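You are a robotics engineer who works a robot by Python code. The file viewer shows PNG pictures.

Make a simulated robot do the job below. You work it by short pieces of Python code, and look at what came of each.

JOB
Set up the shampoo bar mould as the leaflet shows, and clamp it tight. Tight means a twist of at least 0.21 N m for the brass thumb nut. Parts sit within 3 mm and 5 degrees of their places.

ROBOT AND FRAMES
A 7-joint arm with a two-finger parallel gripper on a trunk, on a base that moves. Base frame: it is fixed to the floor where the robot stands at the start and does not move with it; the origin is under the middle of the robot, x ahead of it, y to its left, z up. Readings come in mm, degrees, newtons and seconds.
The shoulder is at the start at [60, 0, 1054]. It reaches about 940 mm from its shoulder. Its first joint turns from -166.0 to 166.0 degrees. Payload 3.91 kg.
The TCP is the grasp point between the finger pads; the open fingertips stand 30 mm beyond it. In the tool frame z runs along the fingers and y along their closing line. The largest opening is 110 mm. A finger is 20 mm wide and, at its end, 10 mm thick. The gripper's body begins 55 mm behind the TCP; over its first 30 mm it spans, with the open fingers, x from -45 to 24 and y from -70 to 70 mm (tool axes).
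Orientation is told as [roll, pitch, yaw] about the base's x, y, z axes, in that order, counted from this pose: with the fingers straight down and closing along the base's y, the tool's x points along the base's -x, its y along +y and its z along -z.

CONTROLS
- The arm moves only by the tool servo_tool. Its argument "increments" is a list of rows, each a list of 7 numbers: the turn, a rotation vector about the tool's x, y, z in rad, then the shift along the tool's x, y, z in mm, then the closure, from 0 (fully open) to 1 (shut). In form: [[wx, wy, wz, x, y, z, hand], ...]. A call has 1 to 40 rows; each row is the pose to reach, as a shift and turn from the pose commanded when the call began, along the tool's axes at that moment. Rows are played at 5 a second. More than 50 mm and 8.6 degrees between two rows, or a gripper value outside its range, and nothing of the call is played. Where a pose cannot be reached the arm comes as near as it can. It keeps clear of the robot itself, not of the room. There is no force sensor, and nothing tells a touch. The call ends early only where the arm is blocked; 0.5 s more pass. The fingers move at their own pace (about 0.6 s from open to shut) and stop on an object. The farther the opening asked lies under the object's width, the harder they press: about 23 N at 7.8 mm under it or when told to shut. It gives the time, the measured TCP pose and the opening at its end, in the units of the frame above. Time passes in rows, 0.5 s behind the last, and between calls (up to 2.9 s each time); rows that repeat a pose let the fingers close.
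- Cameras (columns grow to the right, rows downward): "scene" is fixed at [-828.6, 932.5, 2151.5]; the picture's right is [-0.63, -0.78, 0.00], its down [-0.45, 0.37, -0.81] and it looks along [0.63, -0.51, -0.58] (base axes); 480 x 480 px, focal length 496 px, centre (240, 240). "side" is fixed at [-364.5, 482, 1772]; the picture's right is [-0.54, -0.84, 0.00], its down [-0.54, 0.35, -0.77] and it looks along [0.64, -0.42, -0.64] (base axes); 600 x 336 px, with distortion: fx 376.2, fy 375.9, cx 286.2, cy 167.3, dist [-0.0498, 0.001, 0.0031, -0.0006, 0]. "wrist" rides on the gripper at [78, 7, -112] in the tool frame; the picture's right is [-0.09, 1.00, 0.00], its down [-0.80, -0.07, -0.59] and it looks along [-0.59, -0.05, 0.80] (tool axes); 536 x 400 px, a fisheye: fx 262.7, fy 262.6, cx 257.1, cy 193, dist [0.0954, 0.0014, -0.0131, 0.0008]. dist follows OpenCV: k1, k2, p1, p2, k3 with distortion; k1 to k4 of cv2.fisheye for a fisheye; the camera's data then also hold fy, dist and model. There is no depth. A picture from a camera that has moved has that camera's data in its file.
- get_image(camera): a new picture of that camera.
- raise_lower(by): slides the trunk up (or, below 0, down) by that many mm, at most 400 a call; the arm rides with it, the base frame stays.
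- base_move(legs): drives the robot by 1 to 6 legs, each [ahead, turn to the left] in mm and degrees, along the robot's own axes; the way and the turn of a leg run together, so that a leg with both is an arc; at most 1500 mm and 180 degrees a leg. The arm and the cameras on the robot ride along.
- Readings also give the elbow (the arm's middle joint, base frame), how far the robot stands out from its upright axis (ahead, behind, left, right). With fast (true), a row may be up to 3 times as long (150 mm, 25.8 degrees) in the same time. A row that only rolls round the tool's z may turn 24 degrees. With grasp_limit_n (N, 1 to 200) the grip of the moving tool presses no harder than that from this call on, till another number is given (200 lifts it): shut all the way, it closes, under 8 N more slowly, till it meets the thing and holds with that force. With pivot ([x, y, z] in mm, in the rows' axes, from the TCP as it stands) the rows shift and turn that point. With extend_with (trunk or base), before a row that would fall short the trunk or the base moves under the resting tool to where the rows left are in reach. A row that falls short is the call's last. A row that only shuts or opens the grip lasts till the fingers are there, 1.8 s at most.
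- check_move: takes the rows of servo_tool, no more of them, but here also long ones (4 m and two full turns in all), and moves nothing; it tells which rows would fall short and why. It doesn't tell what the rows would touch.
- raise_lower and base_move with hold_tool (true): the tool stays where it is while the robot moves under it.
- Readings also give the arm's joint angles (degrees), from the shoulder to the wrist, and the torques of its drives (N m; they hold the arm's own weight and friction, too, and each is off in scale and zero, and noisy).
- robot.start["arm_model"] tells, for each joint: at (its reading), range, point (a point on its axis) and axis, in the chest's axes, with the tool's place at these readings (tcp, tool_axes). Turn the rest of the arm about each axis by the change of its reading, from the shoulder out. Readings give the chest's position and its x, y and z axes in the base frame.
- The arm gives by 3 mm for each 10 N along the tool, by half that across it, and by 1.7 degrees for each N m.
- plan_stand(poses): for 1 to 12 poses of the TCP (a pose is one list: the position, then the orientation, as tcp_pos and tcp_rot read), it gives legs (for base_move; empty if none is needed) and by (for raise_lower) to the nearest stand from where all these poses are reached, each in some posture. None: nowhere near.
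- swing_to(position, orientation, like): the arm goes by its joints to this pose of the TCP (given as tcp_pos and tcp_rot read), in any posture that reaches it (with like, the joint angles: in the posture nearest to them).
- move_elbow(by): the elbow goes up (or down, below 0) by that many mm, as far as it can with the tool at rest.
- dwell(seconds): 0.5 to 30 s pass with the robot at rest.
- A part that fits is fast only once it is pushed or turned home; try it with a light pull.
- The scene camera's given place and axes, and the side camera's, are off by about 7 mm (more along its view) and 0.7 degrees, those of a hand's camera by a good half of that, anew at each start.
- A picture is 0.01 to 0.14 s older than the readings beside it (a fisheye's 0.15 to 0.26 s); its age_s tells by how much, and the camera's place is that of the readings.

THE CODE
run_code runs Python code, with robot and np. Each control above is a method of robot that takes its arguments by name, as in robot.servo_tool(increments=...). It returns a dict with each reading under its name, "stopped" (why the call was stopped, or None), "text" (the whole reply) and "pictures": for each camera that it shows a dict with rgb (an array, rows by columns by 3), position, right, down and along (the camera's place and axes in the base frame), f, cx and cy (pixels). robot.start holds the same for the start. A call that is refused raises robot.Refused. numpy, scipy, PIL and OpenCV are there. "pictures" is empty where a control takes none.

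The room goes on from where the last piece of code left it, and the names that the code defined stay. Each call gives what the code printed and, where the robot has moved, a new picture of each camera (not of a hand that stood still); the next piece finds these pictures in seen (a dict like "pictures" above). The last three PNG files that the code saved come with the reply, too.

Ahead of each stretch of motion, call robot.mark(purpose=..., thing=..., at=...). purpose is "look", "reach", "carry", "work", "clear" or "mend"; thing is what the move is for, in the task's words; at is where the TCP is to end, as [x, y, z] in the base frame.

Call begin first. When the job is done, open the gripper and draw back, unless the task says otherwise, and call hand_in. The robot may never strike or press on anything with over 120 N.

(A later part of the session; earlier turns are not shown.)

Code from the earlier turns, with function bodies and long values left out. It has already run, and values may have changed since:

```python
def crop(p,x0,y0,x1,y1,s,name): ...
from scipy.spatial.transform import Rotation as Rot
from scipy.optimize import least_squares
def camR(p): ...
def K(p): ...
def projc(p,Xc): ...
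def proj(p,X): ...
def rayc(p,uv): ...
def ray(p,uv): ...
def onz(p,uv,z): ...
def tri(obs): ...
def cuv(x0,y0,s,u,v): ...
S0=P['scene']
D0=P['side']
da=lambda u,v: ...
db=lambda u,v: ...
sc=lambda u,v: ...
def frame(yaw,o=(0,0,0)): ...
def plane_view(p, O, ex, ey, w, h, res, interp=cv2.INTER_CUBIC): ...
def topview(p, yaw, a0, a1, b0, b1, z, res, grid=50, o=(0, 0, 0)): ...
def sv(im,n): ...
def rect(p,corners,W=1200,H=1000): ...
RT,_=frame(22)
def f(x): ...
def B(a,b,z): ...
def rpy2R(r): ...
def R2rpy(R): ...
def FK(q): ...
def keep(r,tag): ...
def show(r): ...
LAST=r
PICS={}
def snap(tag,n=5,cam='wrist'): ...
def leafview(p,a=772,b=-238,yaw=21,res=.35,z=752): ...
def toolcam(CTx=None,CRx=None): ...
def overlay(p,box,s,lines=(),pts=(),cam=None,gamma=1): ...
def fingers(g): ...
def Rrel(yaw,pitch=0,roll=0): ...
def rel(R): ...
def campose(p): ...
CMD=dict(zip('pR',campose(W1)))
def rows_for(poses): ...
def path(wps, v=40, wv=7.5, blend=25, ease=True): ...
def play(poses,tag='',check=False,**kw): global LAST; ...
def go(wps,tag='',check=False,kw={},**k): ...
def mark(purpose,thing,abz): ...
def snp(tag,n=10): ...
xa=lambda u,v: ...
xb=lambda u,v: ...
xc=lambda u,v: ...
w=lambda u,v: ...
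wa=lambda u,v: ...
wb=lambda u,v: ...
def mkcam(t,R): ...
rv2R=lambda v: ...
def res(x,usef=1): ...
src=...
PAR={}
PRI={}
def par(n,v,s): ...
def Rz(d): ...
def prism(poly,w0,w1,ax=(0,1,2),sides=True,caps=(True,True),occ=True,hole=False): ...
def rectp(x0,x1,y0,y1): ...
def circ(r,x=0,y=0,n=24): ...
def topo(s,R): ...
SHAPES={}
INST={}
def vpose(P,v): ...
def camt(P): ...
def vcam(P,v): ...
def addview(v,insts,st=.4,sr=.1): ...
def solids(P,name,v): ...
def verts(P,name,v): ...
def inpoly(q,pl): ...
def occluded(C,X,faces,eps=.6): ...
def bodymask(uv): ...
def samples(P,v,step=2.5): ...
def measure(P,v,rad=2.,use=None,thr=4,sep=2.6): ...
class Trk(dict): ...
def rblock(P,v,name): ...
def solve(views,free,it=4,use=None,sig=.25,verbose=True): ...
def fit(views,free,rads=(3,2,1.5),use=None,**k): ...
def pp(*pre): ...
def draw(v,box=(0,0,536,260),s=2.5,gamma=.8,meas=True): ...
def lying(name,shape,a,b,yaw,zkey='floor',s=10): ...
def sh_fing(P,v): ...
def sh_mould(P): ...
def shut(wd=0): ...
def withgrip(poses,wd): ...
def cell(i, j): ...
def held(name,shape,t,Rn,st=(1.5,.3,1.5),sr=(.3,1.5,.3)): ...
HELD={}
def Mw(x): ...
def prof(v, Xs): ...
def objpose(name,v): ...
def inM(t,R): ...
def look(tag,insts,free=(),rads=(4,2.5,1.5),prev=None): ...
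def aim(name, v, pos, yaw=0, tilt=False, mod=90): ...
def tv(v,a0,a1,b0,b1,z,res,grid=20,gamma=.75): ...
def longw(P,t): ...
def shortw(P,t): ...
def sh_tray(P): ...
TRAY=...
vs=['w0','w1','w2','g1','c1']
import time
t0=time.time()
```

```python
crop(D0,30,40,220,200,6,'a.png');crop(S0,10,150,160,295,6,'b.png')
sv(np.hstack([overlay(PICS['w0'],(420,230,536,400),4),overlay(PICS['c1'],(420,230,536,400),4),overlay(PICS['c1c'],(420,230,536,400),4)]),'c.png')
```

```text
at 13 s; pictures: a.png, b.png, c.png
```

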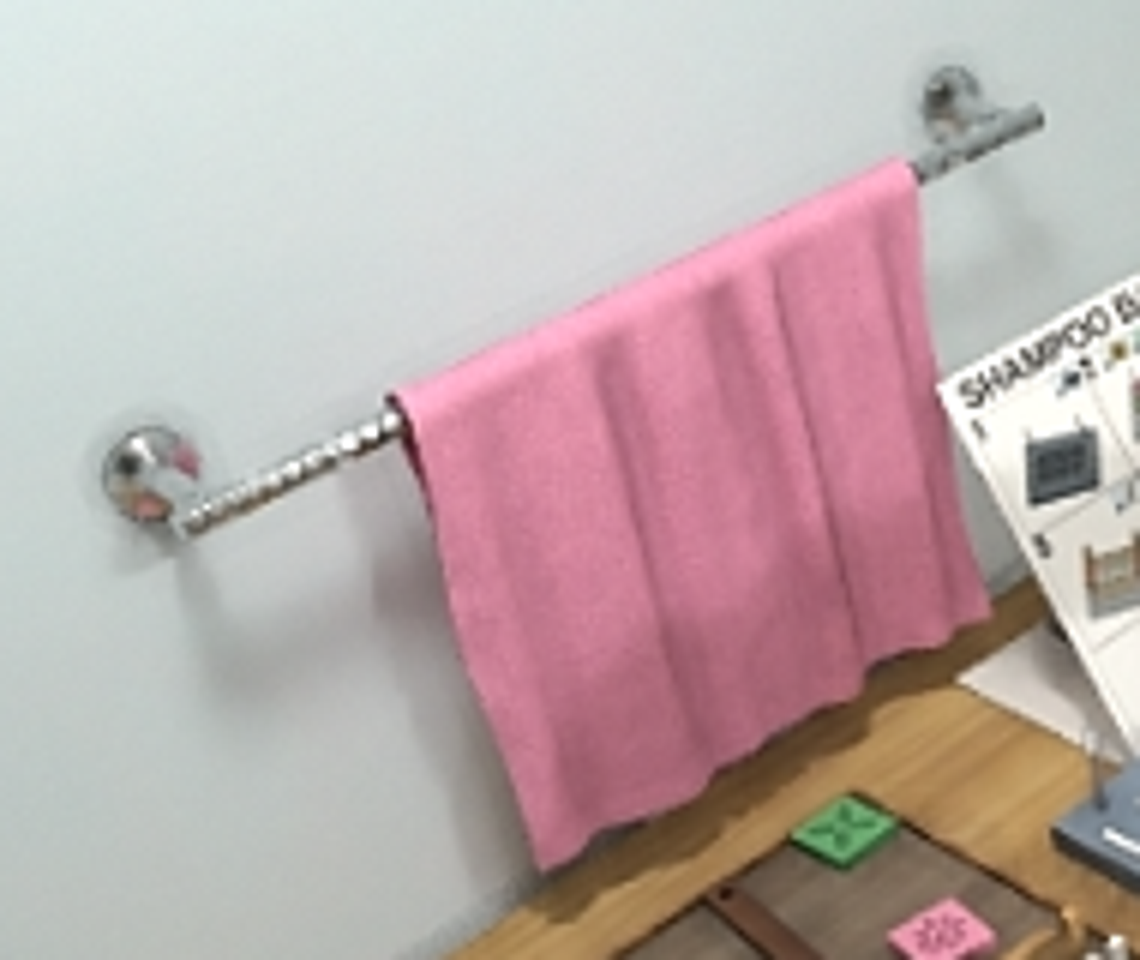

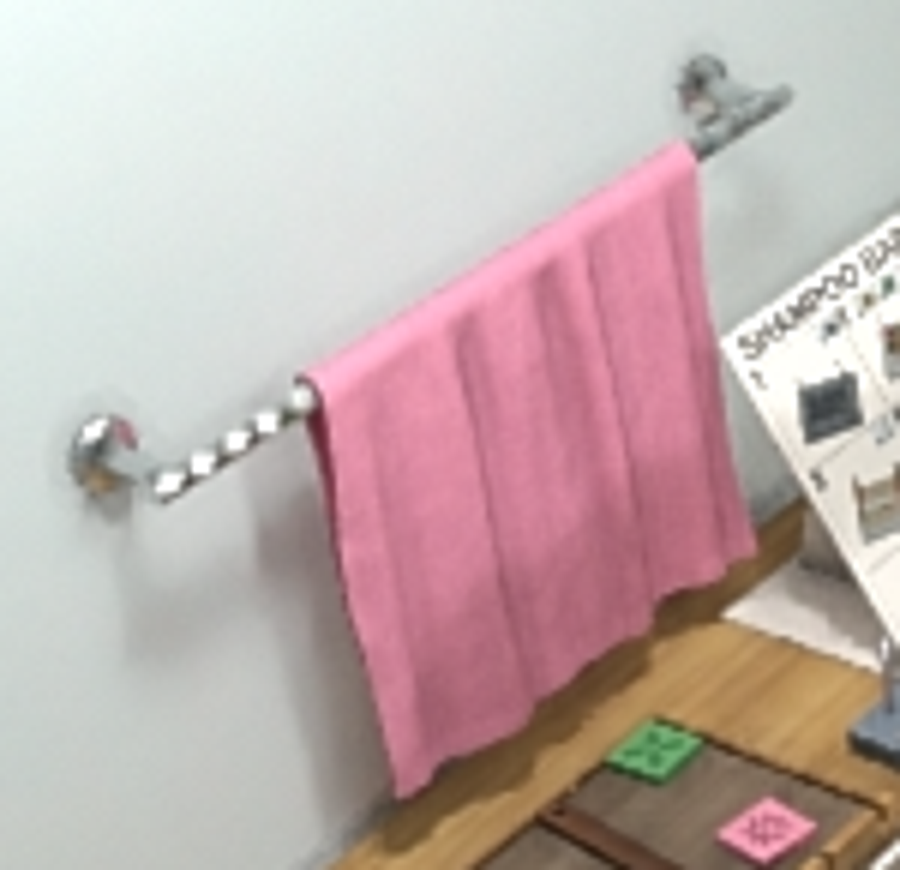

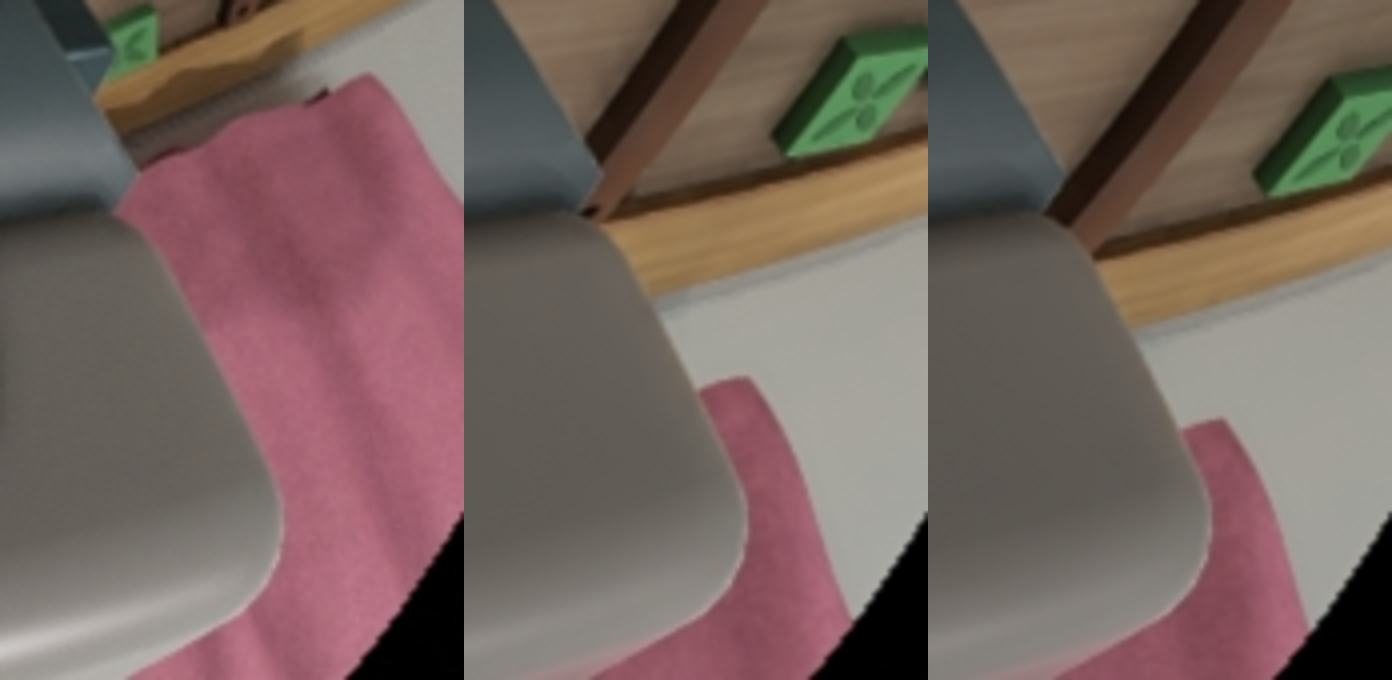

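```python
def top(n): return np.array([PAR[n+'.a'],PAR[n+'.b'],776.2])
KP=[(top('pink1'),db(735,180),sc(530,578)),(top('green2'),db(459,247),sc(314,645)),(top('green1'),db(654,88),sc(448,516)),(top('pink2'),db(291,342),sc(195,725)),(top('yel1'),db(176,434),sc(118,799)),(top('yel2'),db(274,514),sc(221,843)),
(Mw([-105,120,0]),da(530,1005),sc(773,558)),(Mw([-105,-120,0]),da(790,775),sc(900,430)),(Mw([105,120,0]),da(247,858),sc(592,502))]
FC={}
for nm,c0,k in[('side',D0,1),('scene',S0,2)]:
    def cam_(x):
        c=dict(c0);R=RT.T@rv2R(x[3:])@camR(c0);c.update(position=c0['position']@RT+x[:3],right=R[:,0],down=R[:,1],along=R[:,2]);return c
    s_=least_squares(lambda x:np.r_[np.concatenate([proj(cam_(x),q[0])[0]-q[k][1] for q in KP])/.4,x[:3]/7,x[3:]/.6],np.zeros(6));FC[nm]=cam_(s_.x);print(nm,s_.x,np.abs(s_.fun).max())
sd_=lambda u,v:(FC['side'],cuv(30,40,6,u,v));se_=lambda u,v:(FC['scene'],cuv(10,150,6,u,v))
print('towel BL',tri([sd_(542,872),se_(400,800),(vcam(PAR,'w0'),cuv(420,230,4,372,74)),(vcam(PAR,'c1'),cuv(420,230,4,748-464,377))]))
print('rail L',tri([sd_(183,528),se_(163,490)]),'rail R',tri([sd_(1040,115),se_(788,95)]),'towel TL',tri([sd_(400,395),se_(312,378)]),'BR',tri([sd_(990,615),se_(755,552)]),'mount',tri([sd_(148,473),se_(95,450)]))
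for a_ in(930,950,970,990,1010):
    out=[]
    for c,uv in[sd_(183,528),sd_(1040,115),sd_(400,395),sd_(990,615),sd_(148,473)]:
        d=ray(c,uv)[0];out.append(c['position']+d*(a_-c['position'][0])/d[0])
    print(*out)
print(onz(FC['side'],cuv(30,40,6,470,942),760))
crop(seen['scene'],130,150,240,290,7,'a.png')
sv(tv('w1',900,1100,-300,420,760,.6),'b.png')
```

```text
side [-4.93  3.83  2.43  0.05 -0.08  0.23] 1.4552693090328717
scene [-0.53 -5.77 -9.01  0.27 -0.87 -0.66] 3.7800756084523357
towel BL (array([947.65, 106.03, 825.13]), [array([-0. , -0.1]), array([-0.1, -0.2]), array([-0.3, -0.5]), array([ 0.5, -0.3])])
rail L (array([ 937.43,  221.04, 1153.43]), [array([-0.3, -0.3]), array([0.2, 0.3])]) rail R (array([ 919.93, -366.14, 1159.74]), [array([-0.6,  0.1]), array([ 0.5, -0.1])]) towel TL (array([ 946.38,   88.48, 1159.45]), [array([-0.2,  0.5]), array([ 0.2, -0.4])]) BR (array([ 916.58, -248.92,  822.85]), [array([-0.3,  0.3]), array([ 0.2, -0.3])]) mount (array([1027.41,  195.99, 1140.6 ]), [array([-0.3, -0.3]), array([0.2, 0.3])])
[ 930.    223.19 1156.13] [ 930.   -378.15 1153.17] [ 930.     94.59 1169.48] [ 930.   -261.12  811.39] [ 930.    227.68 1191.16]
[ 950.    216.52 1144.81] [ 950.   -395.83 1141.79] [ 950.     85.57 1158.41] [ 950.   -276.65  793.76] [ 950.    221.1  1180.48]
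[ 970.    209.86 1133.49] [ 970.   -413.5  1130.42] [ 970.     76.55 1147.33] [ 970.   -292.18  776.13] [ 970.    214.51 1169.8 ]
[ 990.    203.19 1122.17] [ 990.   -431.18 1119.04] [ 990.     67.53 1136.25] [ 990.   -307.72  758.5 ] [ 990.    207.93 1159.12]
[1010.    196.52 1110.85] [1010.   -448.86 1107.67] [1010.     58.51 1125.18] [1010.   -323.25  740.86] [1010.    201.35 1148.44]
[[1004.63  142.24  760.  ]]
at 13 s; pictures: a.png, b.png
```

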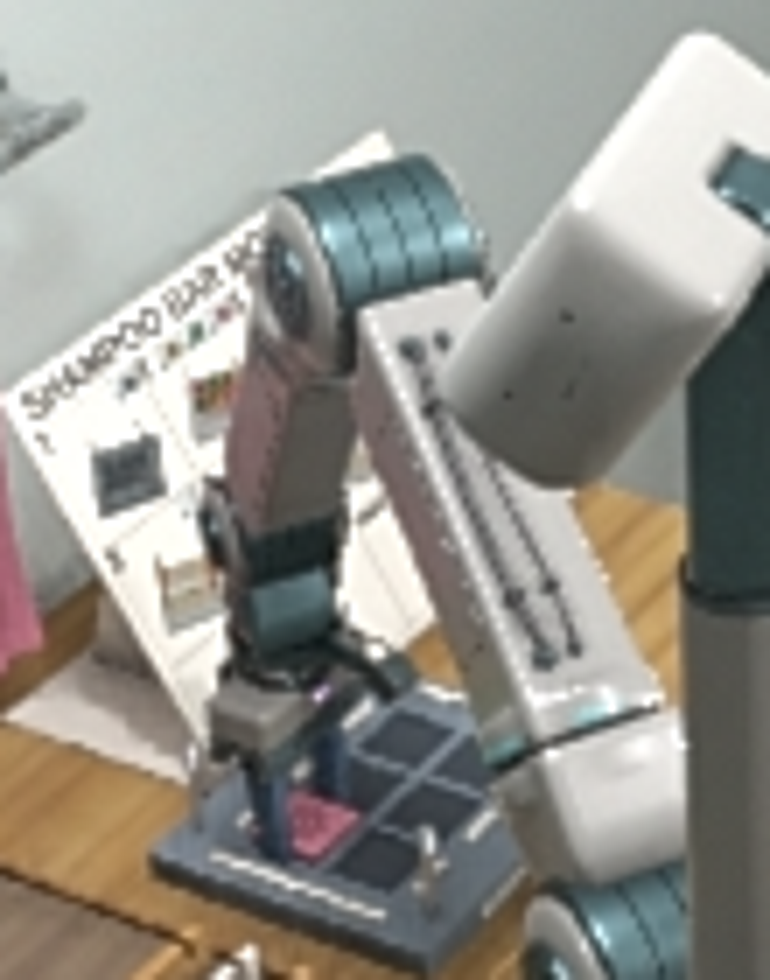

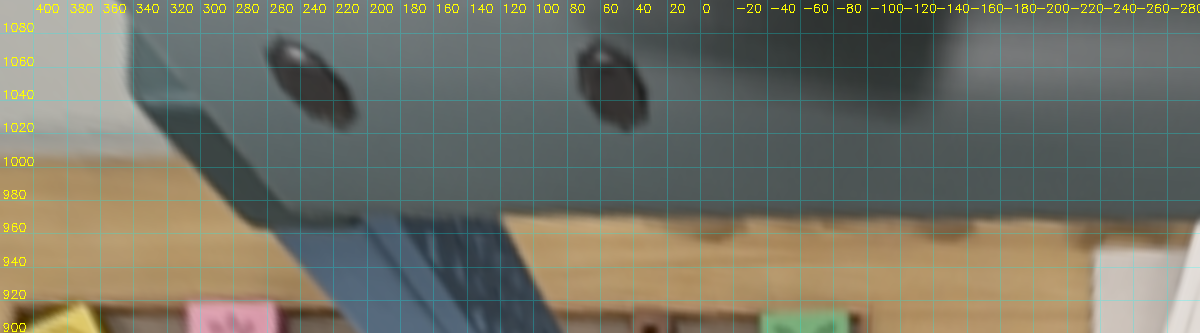

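```python
par('T.B',500,3);par('T.b',149,3);fit(vs,lambda k:k.startswith('T.'),rads=(1.5,1.5),use=['T']);pp('T.')
WORLD=['M']+TRAY
def boxpts(x0,x1,y0,y1,z0,z1,st=4):
    g=[np.linspace(a,b,max(int(abs(b-a)/st)+2,2)) for a,b in((x0,x1),(y0,y1),(z0,z1))];X=np.stack(np.meshgrid(*g,indexing='ij'),-1)
    m=np.ones(X.shape[:3],bool);m[1:-1,1:-1,1:-1]=False;return X[m]
BODY=np.vstack([boxpts(-45,24,-70,70,-85,-55,8),boxpts(55,105,-20,32,-135,-95,10),boxpts(-48,48,-58,58,-240,-85,15)])
def grippts(g):
    return np.vstack([boxpts(-10,10,s*g/2,s*(g/2+10),0,30) for s in(1,-1)]+[boxpts(-12,12,s*g/2,s*(g/2+18),-55,2,6) for s in(1,-1)]+[BODY])
def obst():
    O=[]
    for n in WORLD:
        S,t,R=solids(PAR,n,None)
        if n=='T':
            A,Bq,w_,h=PAR['T.A']/2,PAR['T.B']/2,PAR['T.w'],PAR['T.h']
            for lo,hi in[((-A,-Bq,-6),(A,Bq,0)),((-A,-Bq,0),(-A+w_,Bq,h)),((A-w_,-Bq,0),(A,Bq,h)),((-A,-Bq,0),(A,-Bq+w_,h)),((-A,Bq-w_,0),(A,Bq,h))]: O.append(('floor' if hi[2]==0 else 'rim',t,R,np.array(lo),np.array(hi),False))
            continue
        for i,s in enumerate(S):
            if not s['hole']: O.append((n if n!='M' else('base' if i==0 else 'rod' if s['n']>=24 else 'fence'),t,R,s['V'].min(0),s['V'].max(0),s['n']>=24))
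    O.append(('towel',np.zeros(3),np.eye(3),np.array([942,-275,815]),np.array([1000,108,1165]),False))
    O.append(('rail',np.zeros(3),np.eye(3),np.array([945,-420,1120]),np.array([1030,225,1165]),False))
    O.append(('leaflet',np.array([LEAF[0],LEAF[1],760.]),Rz(LEAF[2])@rv2R([0,30,0]),np.array([0,-425,0]),np.array([20,0,300]),False))
    return O
LEAF=[768,-236,-1]
def clear(poses,hold=None,g=None,lim=15,skip=()):
    O=obst();best={};prev=(CMD['p'],CMD['R'],CMD['w']);hp=np.zeros((0,3))
    if hold:
        lt,lR=HELD[hold](PAR);V=SHAPES[INST[hold][0]](PAR)[0]['V'];lo,hi=V.min(0),V.max(0);hp=boxpts(lo[0],hi[0],lo[1],hi[1],lo[2],hi[2])@lR.T+lt
    for k,ps in enumerate(poses):
        rv=Rot.from_matrix(prev[1].T@ps[1]).as_rotvec();n=max(int(np.linalg.norm(ps[0]-prev[0])/8),int(np.linalg.norm(rv)*12),1)
        for s in np.arange(1,n+1)/n:
            p=(prev[0]+(ps[0]-prev[0])*s)@RT;R=RT.T@prev[1]@Rot.from_rotvec(rv*s).as_matrix();wd=g or prev[2]+(ps[2]-prev[2])*s
            for lab,Q in(('hand',grippts(wd)),('part',hp)):
                if not len(Q): continue
                X=Q@R.T+p;xl,xh=X.min(0),X.max(0)
                for nm,t,Ro,lo,hi,cyl in O:
                    if nm in skip: continue
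                    c=t+Ro@(lo+hi)/2;e=abs(Ro)@(hi-lo)/2
                    if np.any(c-e>xh+lim) or np.any(c+e<xl-lim): continue
                    d=abs((X-t)@Ro-(lo+hi)/2)-(hi-lo)/2
                    if cyl: d=np.c_[np.hypot(*((X-t)@Ro-(lo+hi)/2)[:,:2].T)-(hi-lo)[0]/2,d[:,2]]
                    dd=(np.linalg.norm(np.maximum(d,0),axis=1)+np.minimum(d.max(1),0)).min()
                    if dd<best.get((lab,nm),(lim,))[0]: best[(lab,nm)]=(dd,k+1)
        prev=ps
    print('clearance (%d rows):'%len(poses),'; '.join('%s-%s %.1f@%d'%(*k,*v) for k,v in sorted(best.items(),key=lambda x:x[1][0])));return best
def placed(name,shape,ma,mb,yaw,dz):
    X=Mw([ma,mb,0]);lying(name,shape,X[0],X[1],PAR['M.yaw']+yaw,lambda P:P['m.z']+P[name+'.z'],s=1.5);par(name+'.z',dz,1);WORLD.append(name)
placed('P_FL','tile',28.5,57,0,-2)
def here(dz=0,da=0,db=0): return CMD['p']@RT+[da,db,dz]
hv=(873,-62,842)
ps=shut(58)+path([(here(),None,58,1e3)])[:0]
CMDw=CMD['w'];CMD['w']=58
ps=shut(58)+path([(here(35),None,58,30),((705,-110,872),1,66),((850,-66,866),2.5,72),(hv,2.5,72,25)])
clear(ps)
mark('clear','pink tile',here(35))
```

```text
w0/T:125,0.22 w1/T:350,0.24 w2/T:173,0.11 g1/T:141,0.11 c1/T:220,0.16
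T.A=360.92(0.20)  T.B=493.47(0.87)  T.w=5.66(0.07)  T.h=7.48(0.07)  T.a=727.50(0.10)  T.b=146.11(0.43)  T.yaw=-0.61(0.03)
clearance (11 rows): hand-base 0.6@1; hand-P_FL 3.1@1; hand-fence 6.6@1
at 13 s; pictures: none, as the robot has not moved
```

```python
CMD['w']=0
def release(wd,dz,thing,tag,shift=(0,0),v=30,slow=6):
    mark('clear',thing,here(dz,*shift));p0=CMD['p']+B(shift[0],shift[1],0);first=[(p0,CMD['R'],wd)]
    old=CMD['p'],CMD['w'];CMD['p'],CMD['w']=p0,wd
    ps=first+path([(here(slow),None,wd,12),(here(dz),None,wd,v)]);CMD['p'],CMD['w']=old
    return play(ps,tag)
r=release(58,36,'pink tile','r1')
p=look('r1',['fing','M','P_FL','T','LW1','LD1'],['P_FL'])
mark('reach','green tile',(873,-60,804))
ps=path([((705,-110,872),1,66),((850,-63,866),2.5,72),(hv,2.5,72,25)]);clear(ps)
r=play(ps,'h2')
p=look('h2',['fing','T','green1','bar1','bar2','nut1','green2','M'],['green1'])
sv(overlay(p,(150,60,350,240),6),'a.png');sv(draw('h2'),'b.png')
```

```text
r1 t 14.4 cmd [ 678.93 -205.59  848.41] [0.   0.   0.15] meas-cmd [-1.76 -0.06  1.79] [-0.1   0.   -0.15] grip 57.3 
  q [31.4, 40.5, -1.0, 104.2, 1.0, 35.2, -33.3] tq [-0.59, -20.61, -1.34, -4.72, -0.01, 0.15, -0.18]
  pic r1 camTCP-cmd [-1.09 -1.    0.37] [-0.12  0.05 -0.22]
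r1/LD1:110,0.23 r1/LW1:148,0.21 r1/T:215,0.29 r1/fing:127,0.23 r1/M:1164,0.12 r1/P_FL:105,0.15
  true-cmd [-0.6  -0.8  -1.85] [-0.16  0.09 -0.23]
   P_FL [28.71 57.06 -3.38] [ 0.   0.  -0.1] [np.float64(679.56), np.float64(-206.49), np.float64(-0.53), np.float64(-3.38)]
clearance (9 rows): 
h2 t 16.6 cmd [873. -62. 842.] [0.  0.  2.5] meas-cmd [-0.22 -0.39  0.2 ] [ 0.   0.  -0.1] grip 71.6 
  q [11.1, 56.6, -0.7, 71.2, 0.9, 52.3, -14.8] tq [-0.55, -26.17, -0.66, -6.33, 0.02, 0.02, -0.32]
  pic h2 camTCP-cmd [ 0.1  -1.39  1.21] [ 0.09  0.08 -0.14]
h2/green2:84,0.09 h2/T:263,0.35 h2/fing:134,0.15 h2/green1:115,0.16 h2/bar1:229,0.08 h2/M:18,0.07 h2/bar2:2,0.24
  true-cmd [ 0.32 -1.1   1.05] [-0.05  0.13 -0.27]
   green1 [221.3  199.8  -15.88] [0.   0.   2.79] [np.float64(873.21), np.float64(-65.2), np.float64(2.36)]
at 17 s; pictures: scene, wrist, side, a.png, b.png
```

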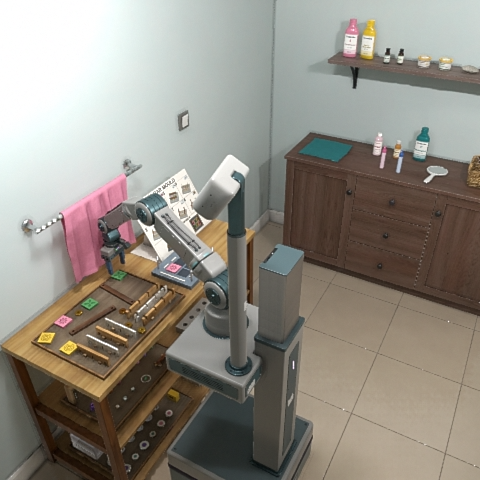

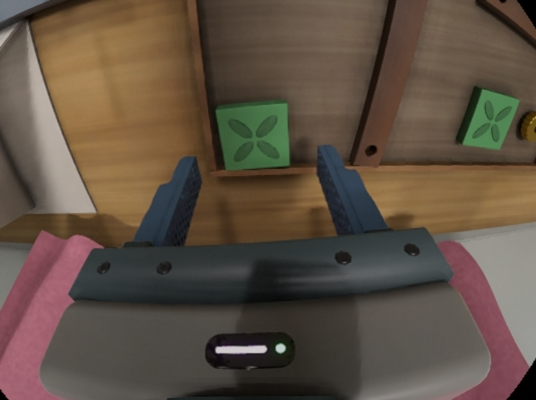

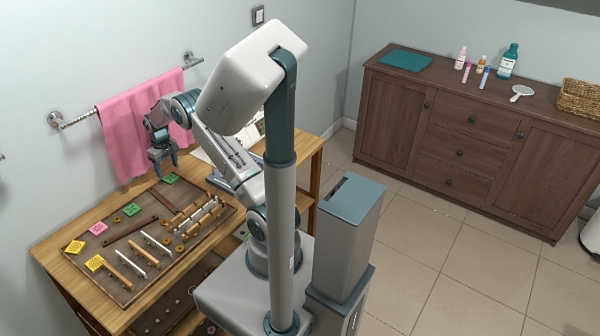

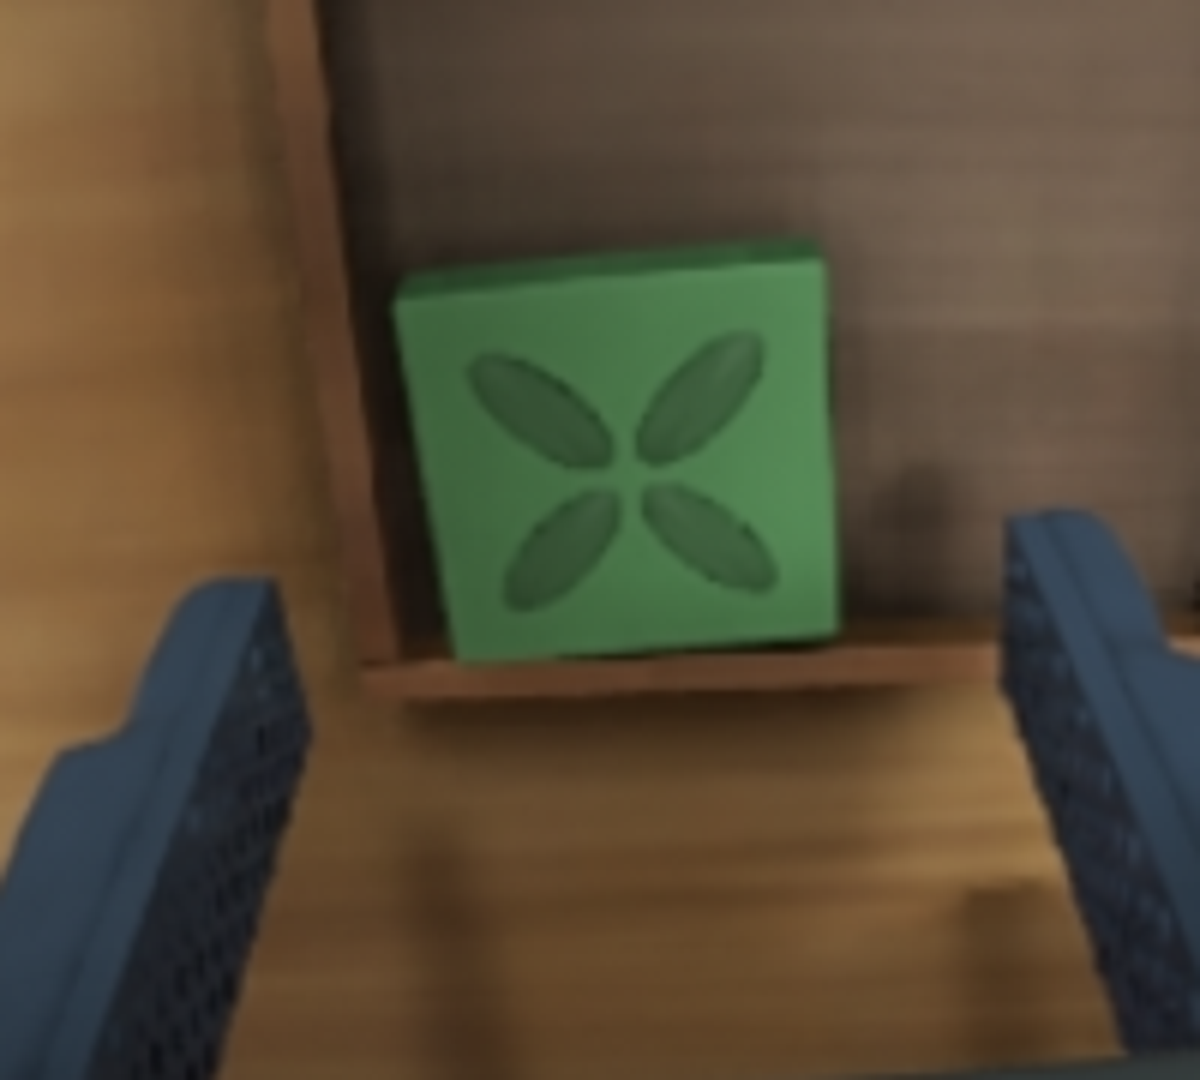

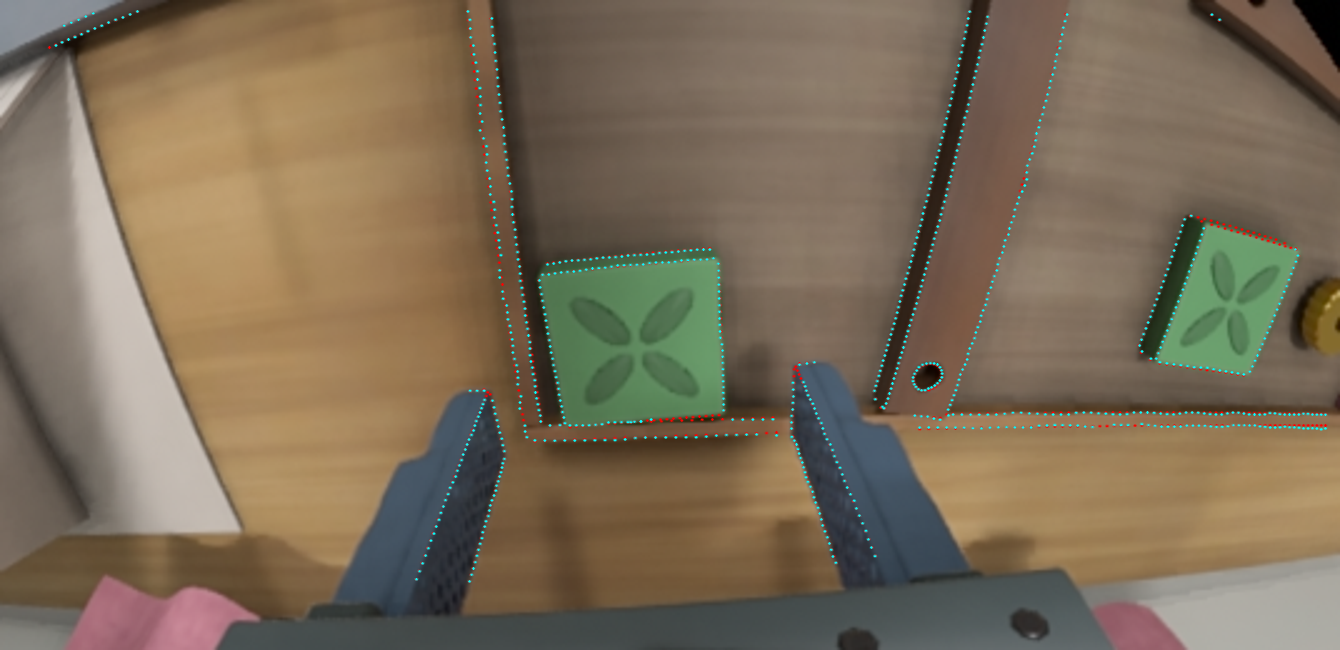

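```python
t0=time.time();ims=[robot.get_image(camera='wrist')['pictures']['wrist'] for i in range(3)];print(time.time()-t0,[i['age_s'] for i in ims])
p=look('h2b',['fing','T','green1','bar1','bar2','nut1','green2','M'],['green1'])
print(np.abs(PICS['h2b']['im']-PICS['h2']['im']).mean())
PICS['c1c']['insts']+=['T','LW1','LD1','bar1','green2']
vs=['w0','w1','w2','g1','c1','h2b']
fit(vs,lambda k:True,rads=(1.5,),)
pp('cx','cy','cz','cr','f','m.','M','t.','hp1','T.','green1')
for v in vs[2:]:
    t,R=vpose(PAR,v);cp,cR=PICS[v]['cmd'];print(v,t-cp@RT,rel(RT@R)-rel(cR))
sv(draw('h2b',(170,60,430,200),5,gamma=.6,meas=False),'a.png');sv(overlay(PICS['w2'],(330,170,536,250),6,gamma=.6),'b.png');sv(overlay(PICS['g1'],(60,0,200,220),5,gamma=.6),'c.png')
```

```text
2.5830910205841064 [0.204, 0.204, 0.204]
  pic h2b camTCP-cmd [ 0.1  -1.39  1.21] [ 0.09  0.08 -0.14]
h2b/green2:84,0.09 h2b/T:264,0.36 h2b/fing:134,0.15 h2b/green1:117,0.16 h2b/bar1:229,0.08 h2b/M:18,0.06 h2b/bar2:2,0.24
  true-cmd [ 0.31 -1.09  1.06] [-0.05  0.13 -0.27]
   green1 [221.3  199.8  -15.88] [0.   0.   2.81] [np.float64(873.21), np.float64(-65.2), np.float64(2.38)]
0.9229223
w0/nut1:23,0.23 w0/green2:29,0.17 w0/LD1:14,0.36 w0/LW2:114,0.11 w0/LW1:63,0.16 w0/T:122,0.27 w0/fing:146,0.10 w0/nut2:6,0.32 w0/green1:8,0.12 w0/bar1:88,0.07 w0/M:178,0.12 w0/nut4:8,0.13 w0/bar2:28,0.08 w0/nut3:5,0.19 w0/pink1:34,0.09 w1/nut1:58,0.25 w1/LD1:145,0.18 w1/pink2:34,0.17 w1/SW2:53,0.07 w1/T:354,0.22 w1/fing:146,0.09 w1/green1:38,0.18 w1/nut4:61,0.22 w1/pink1:23,0.16 w1/yel2:27,0.08 w1/LW2:73,0.12 w1/bar1:91,0.20 w1/SW1:121,0.09 w1/M:713,0.11 w1/bar2:89,0.29 w1/yel1:27,0.15 w1/LW1:164,0.17 w1/SD2:55,0.12 w1/nut2:54,0.17 w1/SD1:125,0.15 w1/nut3:60,0.21 w2/nut1:66,0.24 w2/green2:78,0.06 w2/SD1:11,0.17 w2/pink2:48,0.08 w2/LW1:212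,0.11 w2/T:172,0.10 w2/fing:134,0.14 w2/nut2:70,0.31 w2/green1:12,0.52 w2/bar1:126,0.20 w2/M:518,0.11 w2/bar2:146,0.14 w2/pink1:125,0.11 g1/nut1:71,0.30 g1/green2:68,0.13 g1/pink2:3,0.03 g1/LW1:290,0.13 g1/T:139,0.12 g1/fing:111,0.22 g1/nut2:70,0.40 g1/bar1:179,0.14 g1/hp1:119,0.13 g1/M:395,0.12 g1/bar2:109,0.10 c1/green2:49,0.12 c1/LD1:101,0.24 c1/LW2:11,0.48 c1/LW1:142,0.21 c1/T:222,0.19 c1/fing:106,0.25 c1/bar1:157,0.04 c1/hp1:97,0.16 c1/M:1065,0.12 c1/bar2:2,0.07 h2b/green2:84,0.07 h2b/T:264,0.28 h2b/fing:134,0.14 h2b/green1:117,0.14 h2b/bar1:229,0.08 h2b/M:18,0.06 h2b/bar2:2,0.18
cx=1.84(0.13)
cy=-0.98(0.09)
cz=3.31(0.34)
crx=-0.27(0.03)  cry=0.17(0.04)  crz=0.06(0.04)
f.x=9.71(0.03)  f.z=29.94(0.29)  f.g=0.71(0.05)  floor=765.93(0.42)
m.z=781.69(0.41)  m.A=210.43(0.19)  m.B=240.79(0.21)  m.t=21.67(0.13)  m.ps=50.65(0.05)  m.pa=57.12(0.06)  m.pb=57.17(0.05)  m.ra=88.28(0.08)  m.rb=88.02(0.10)  m.rh=67.03(3.00)  m.rr=3.80(0.04)  m.fh=4.70(0.05)  m.fw=5.54(0.04)  m.fa=67.47(0.06)  m.fl=31.89(0.11)  m.fb=106.43(0.09)  m.fL=132.21(0.22)
M.a=650.50(0.24)  M.b=-263.30(0.21)  M.yaw=-0.41(0.05)
t.s=49.60(0.07)  t.h=10.25(0.07)
hp1.t0=-0.89(0.18)  hp1.r0=0.06(0.21)  hp1.t1=-0.06(0.05)  hp1.r1=-0.73(0.20)  hp1.t2=34.07(0.41)  hp1.r2=0.45(0.10)
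T.A=361.13(0.32)  T.B=493.03(0.63)  T.w=5.61(0.06)  T.h=7.33(0.10)  T.a=727.59(0.32)  T.b=146.00(0.37)  T.yaw=-0.60(0.05)
green1.a=873.13(0.32)  green1.b=-65.08(0.24)  green1.yaw=2.42(0.18)
w2 [ 0.74 -0.4   0.02] [-0.03  0.15  0.23]
g1 [-0.11  0.54 -0.72] [-0.28  0.06  0.21]
c1 [-0.82 -0.46  0.5 ] [-0.25  0.15 -0.06]
h2b [ 0.29 -1.    0.98] [-0.02  0.11 -0.26]
at 17 s; pictures: a.png, b.png, c.png
```

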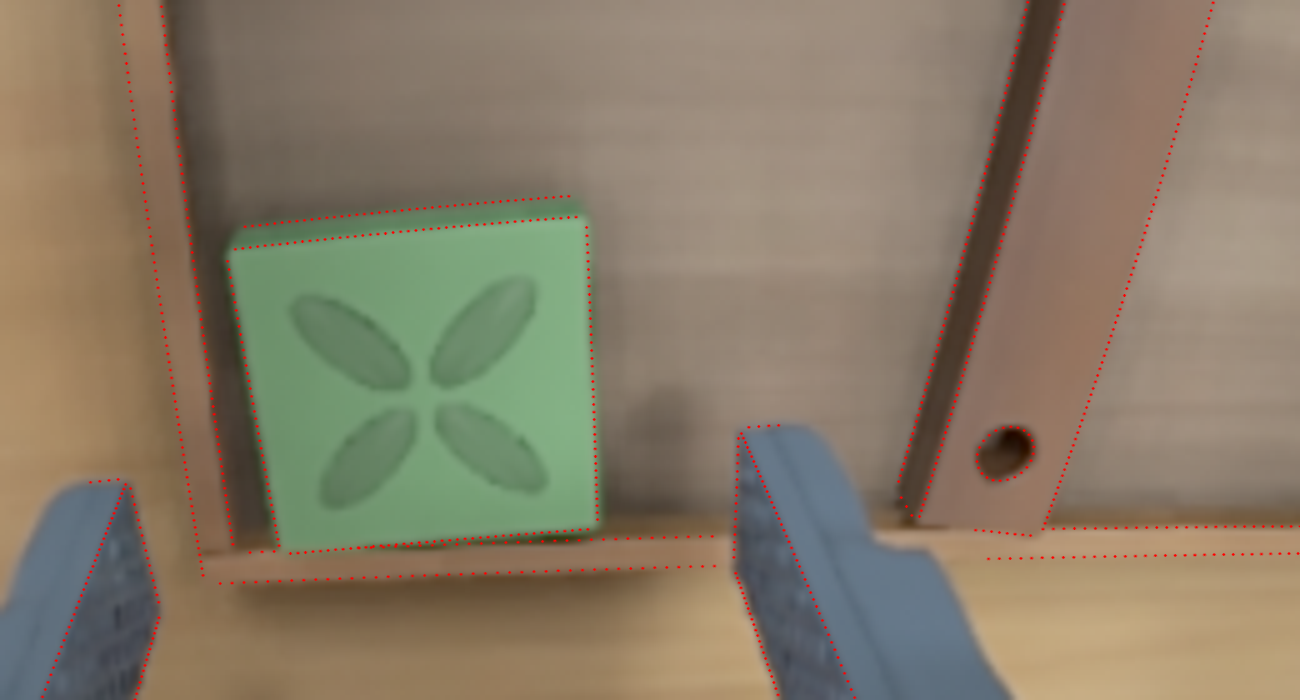

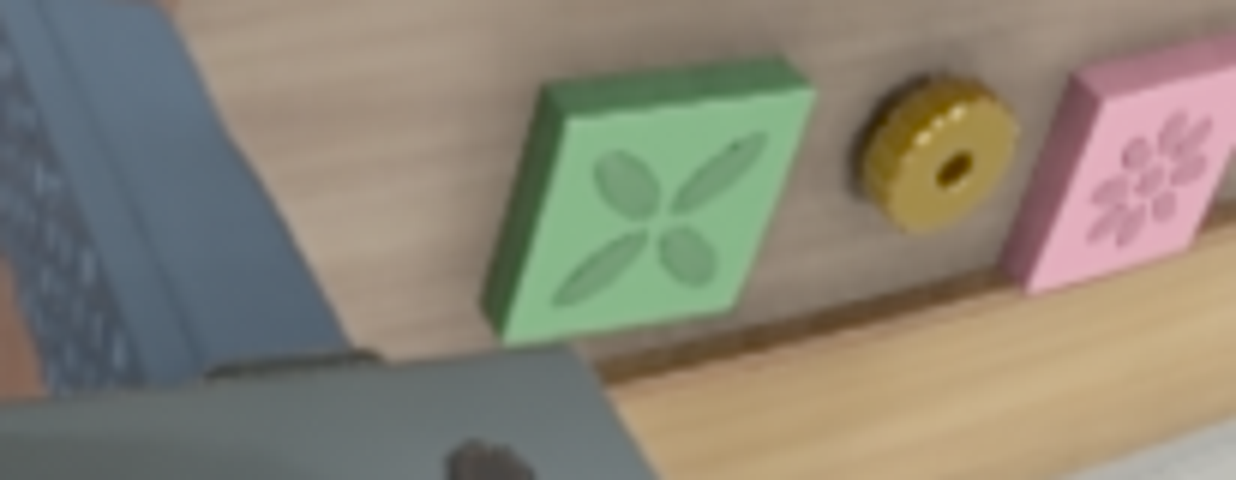

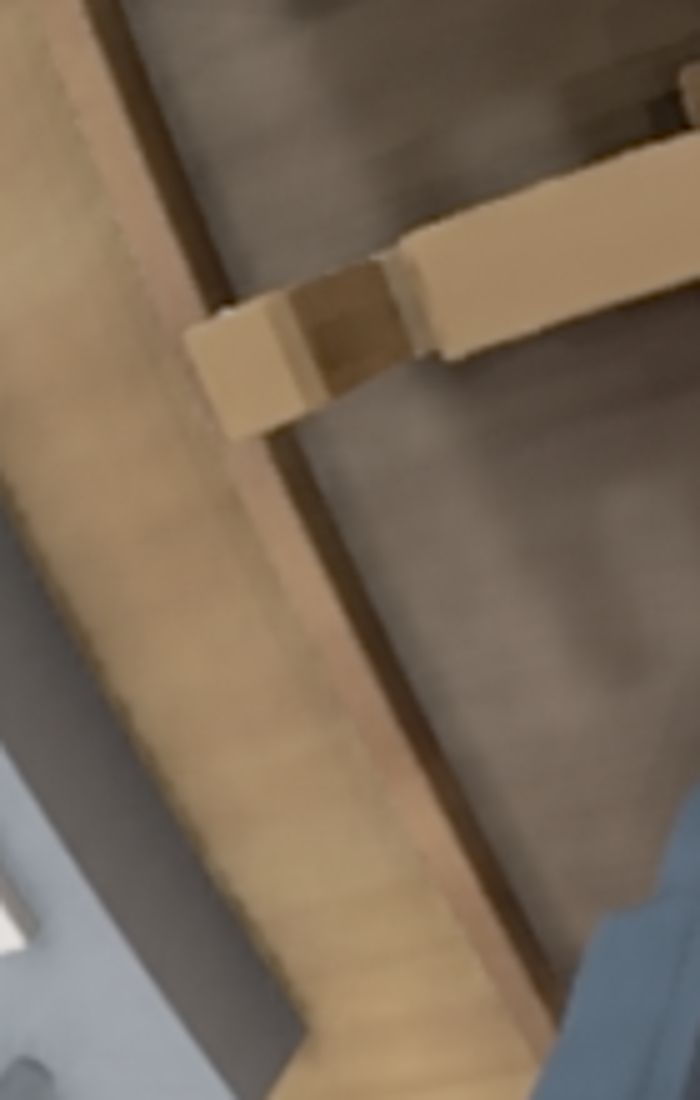

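```python
def corr(v):
    t,R=vpose(PAR,v);cp,cR=PICS[v]['cmd'];return t-cp@RT,((rel(RT@R)-rel(cR))[2]+180)%360-180
def stepw(poses):
    # opening changes only in steps of over 3 mm
    out=[];cur=CMD['w'];W_=[p[2] for p in poses]
    for i,(p,R,wd) in enumerate(poses):
        j=i
        while j+1<len(W_) and abs(W_[j+1]-W_[j])>1e-6 and (W_[j+1]-W_[j])*(wd-cur)>0: j+=1
        end=W_[j]
        if abs(wd-cur)>=3.2: cur=wd if (abs(end-wd)>=3.2) else end
        out.append((p,R,cur))
    return out
_path=path
def path(*a,**k): return stepw(_path(*a,**k))
def chain(*segs):
    # segs: lists of waypoints, or a number (a row that only sets the opening)
    old=dict(CMD);out=[]
    for s in segs:
        ps=shut(s) if np.isscalar(s) else path(s);out+=ps;CMD['p'],CMD['R'],CMD['w']=ps[-1]
    CMD.update(old);return out
d,dy=corr('h2b');y=PAR['green1.yaw']
g=np.array([PAR['green1.a'],PAR['green1.b'],803.6])+Rz(y)@[0,7.3,0]-d
ps=chain([((g[0],g[1],g[2]+8),y-dy,72,22),(g,None,72,8)],65,58,52);clear(ps)
r=play(ps,'g2a')
```

```text
clearance (7 rows): hand-green1 -3.6@6; hand-rim -0.6@4; hand-floor 6.7@4
g2a t 18.8 cmd [872.53 -56.78 802.62] [0.   0.   2.68] meas-cmd [-2.16 -2.48  2.38] [-0.7   0.1  -0.18] grip 52.5 
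  q [10.4, 59.9, -1.1, 71.3, 0.5, 48.7, -14.2] tq [-3.36, -22.23, 0.8, -5.43, 0.57, -0.13, -0.22]
at 19 s; pictures: scene, wrist, side
```

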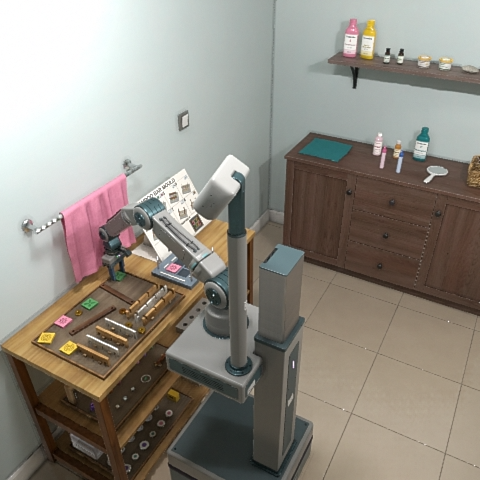

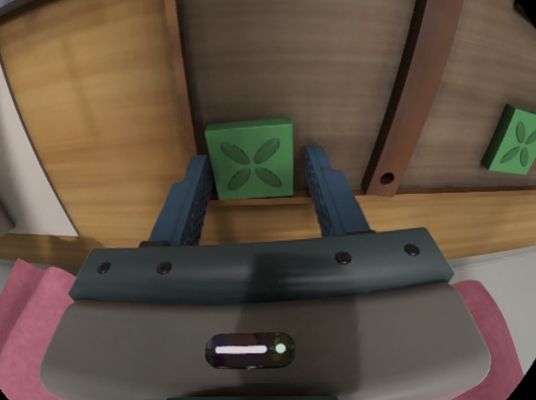

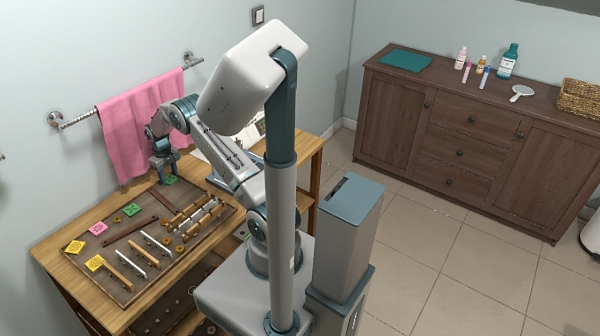

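```python
def moved(n,da=0,db=0,dy=0,s=5):
    n2=n+"'" 
    lying(n2,INST[n][0],PAR[n+'.a']+da,PAR[n+'.b']+db,PAR[n+'.yaw']+dy,s=s)
    if n in WORLD: WORLD[WORLD.index(n)]=n2
    return n2
_snp=snp
def snp(tag,n=6): return _snp(tag,n)
g1n=moved('green1',-.3,6.2)
p=look('g2a',['fing','T',g1n,'bar1','green2'],[g1n])
sv(draw('g2a',(170,80,350,230),7,gamma=.7,meas=False),'a.png')
```

```text
pic g2a camTCP-cmd [-0.69 -3.58  2.23] [-0.65  0.2  -0.13]
g2a/green2:74,0.08 g2a/green1':94,0.28 g2a/T:217,0.18 g2a/fing:68,0.91 g2a/bar1:271,0.13
  true-cmd [ 0.7  -3.08  2.27] [-0.5   0.02 -0.08]
   green1' [221.07 205.3  -15.76] [0.   0.   2.72] [np.float64(873.03), np.float64(-59.58), np.float64(2.31)]
at 19 s; pictures: a.png
```

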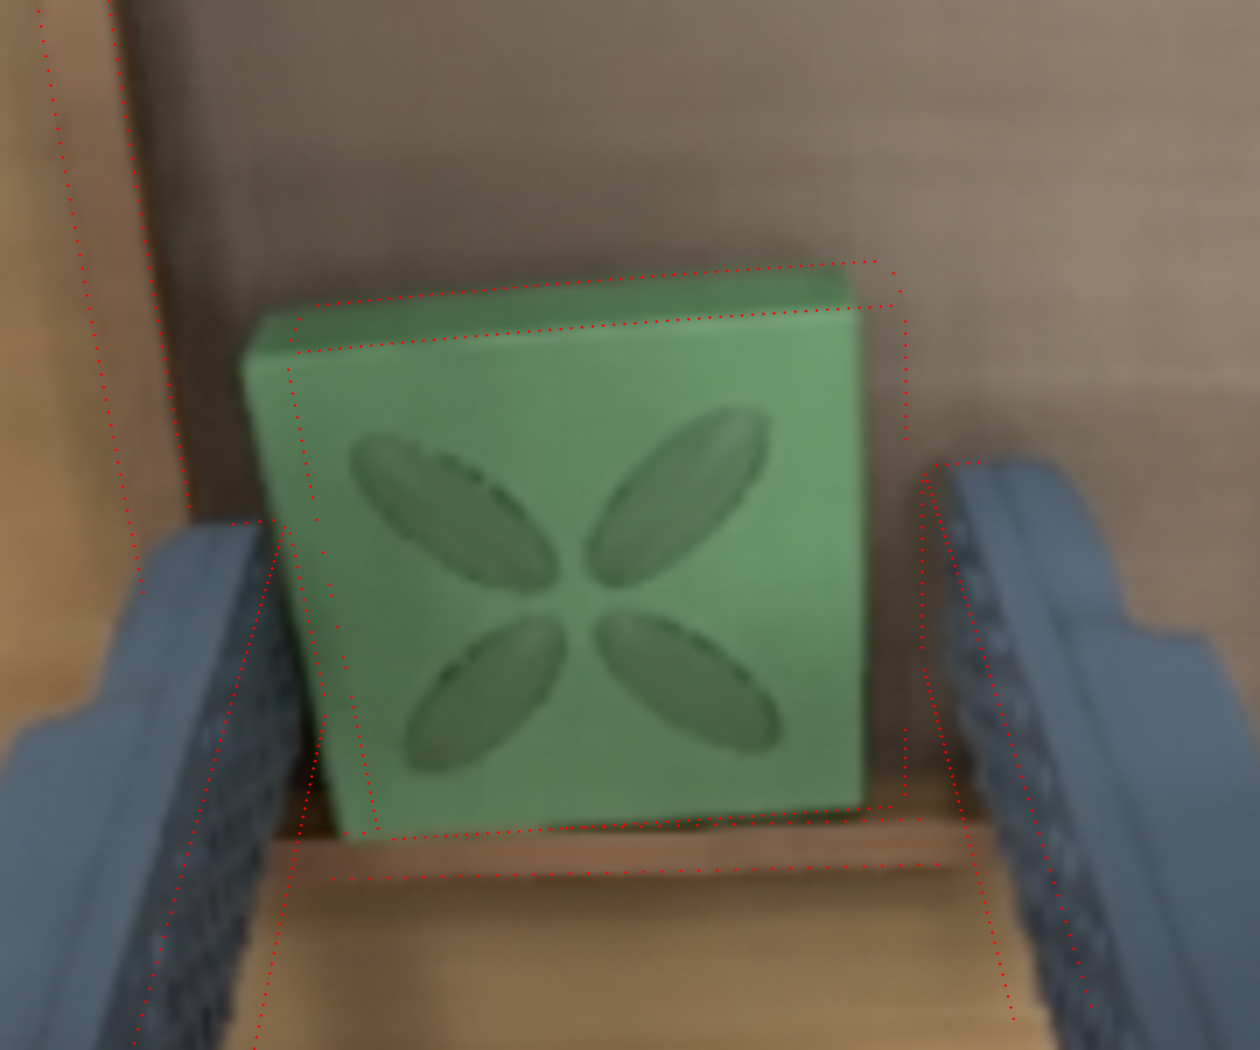

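```python
def dw(s=.5):
    global LAST
    LAST=keep(robot.dwell(seconds=s),'dwell');m=np.array(LAST['tcp_pos'])
    print('dwell t',LAST['t'],'meas-cmd',(m-CMD['p'])@RT,rel(rpy2R(LAST['tcp_rot']))-rel(CMD['R']),'grip',LAST['grip_width'],'tq',LAST['joint torques'])
dw()
p=look('g2b',['fing','T',g1n,'bar1','green2'],[g1n])
sv(draw('g2b',(170,80,350,230),7,gamma=.7,meas=False),'a.png')
```

```text
dwell t 19.3 meas-cmd [-2.12 -2.39  2.28] [-0.8   0.1  -0.18] grip 52.5 tq [-3.29, -22.54, 1.15, -4.69, 0.65, -0.1, -0.28]
  pic g2b camTCP-cmd [-0.74 -3.45  2.16] [-0.76  0.2  -0.14]
g2b/green2:72,0.11 g2b/green1':122,0.20 g2b/T:221,0.21 g2b/fing:127,0.25 g2b/bar1:271,0.09
  true-cmd [ 0.64 -3.49  2.25] [-0.71  0.15 -0.2 ]
   green1' [220.98 205.4  -15.76] [0.   0.   2.24] [np.float64(872.94), np.float64(-59.49), np.float64(1.83)]
at 19 s; pictures: scene, wrist, side, a.png
```

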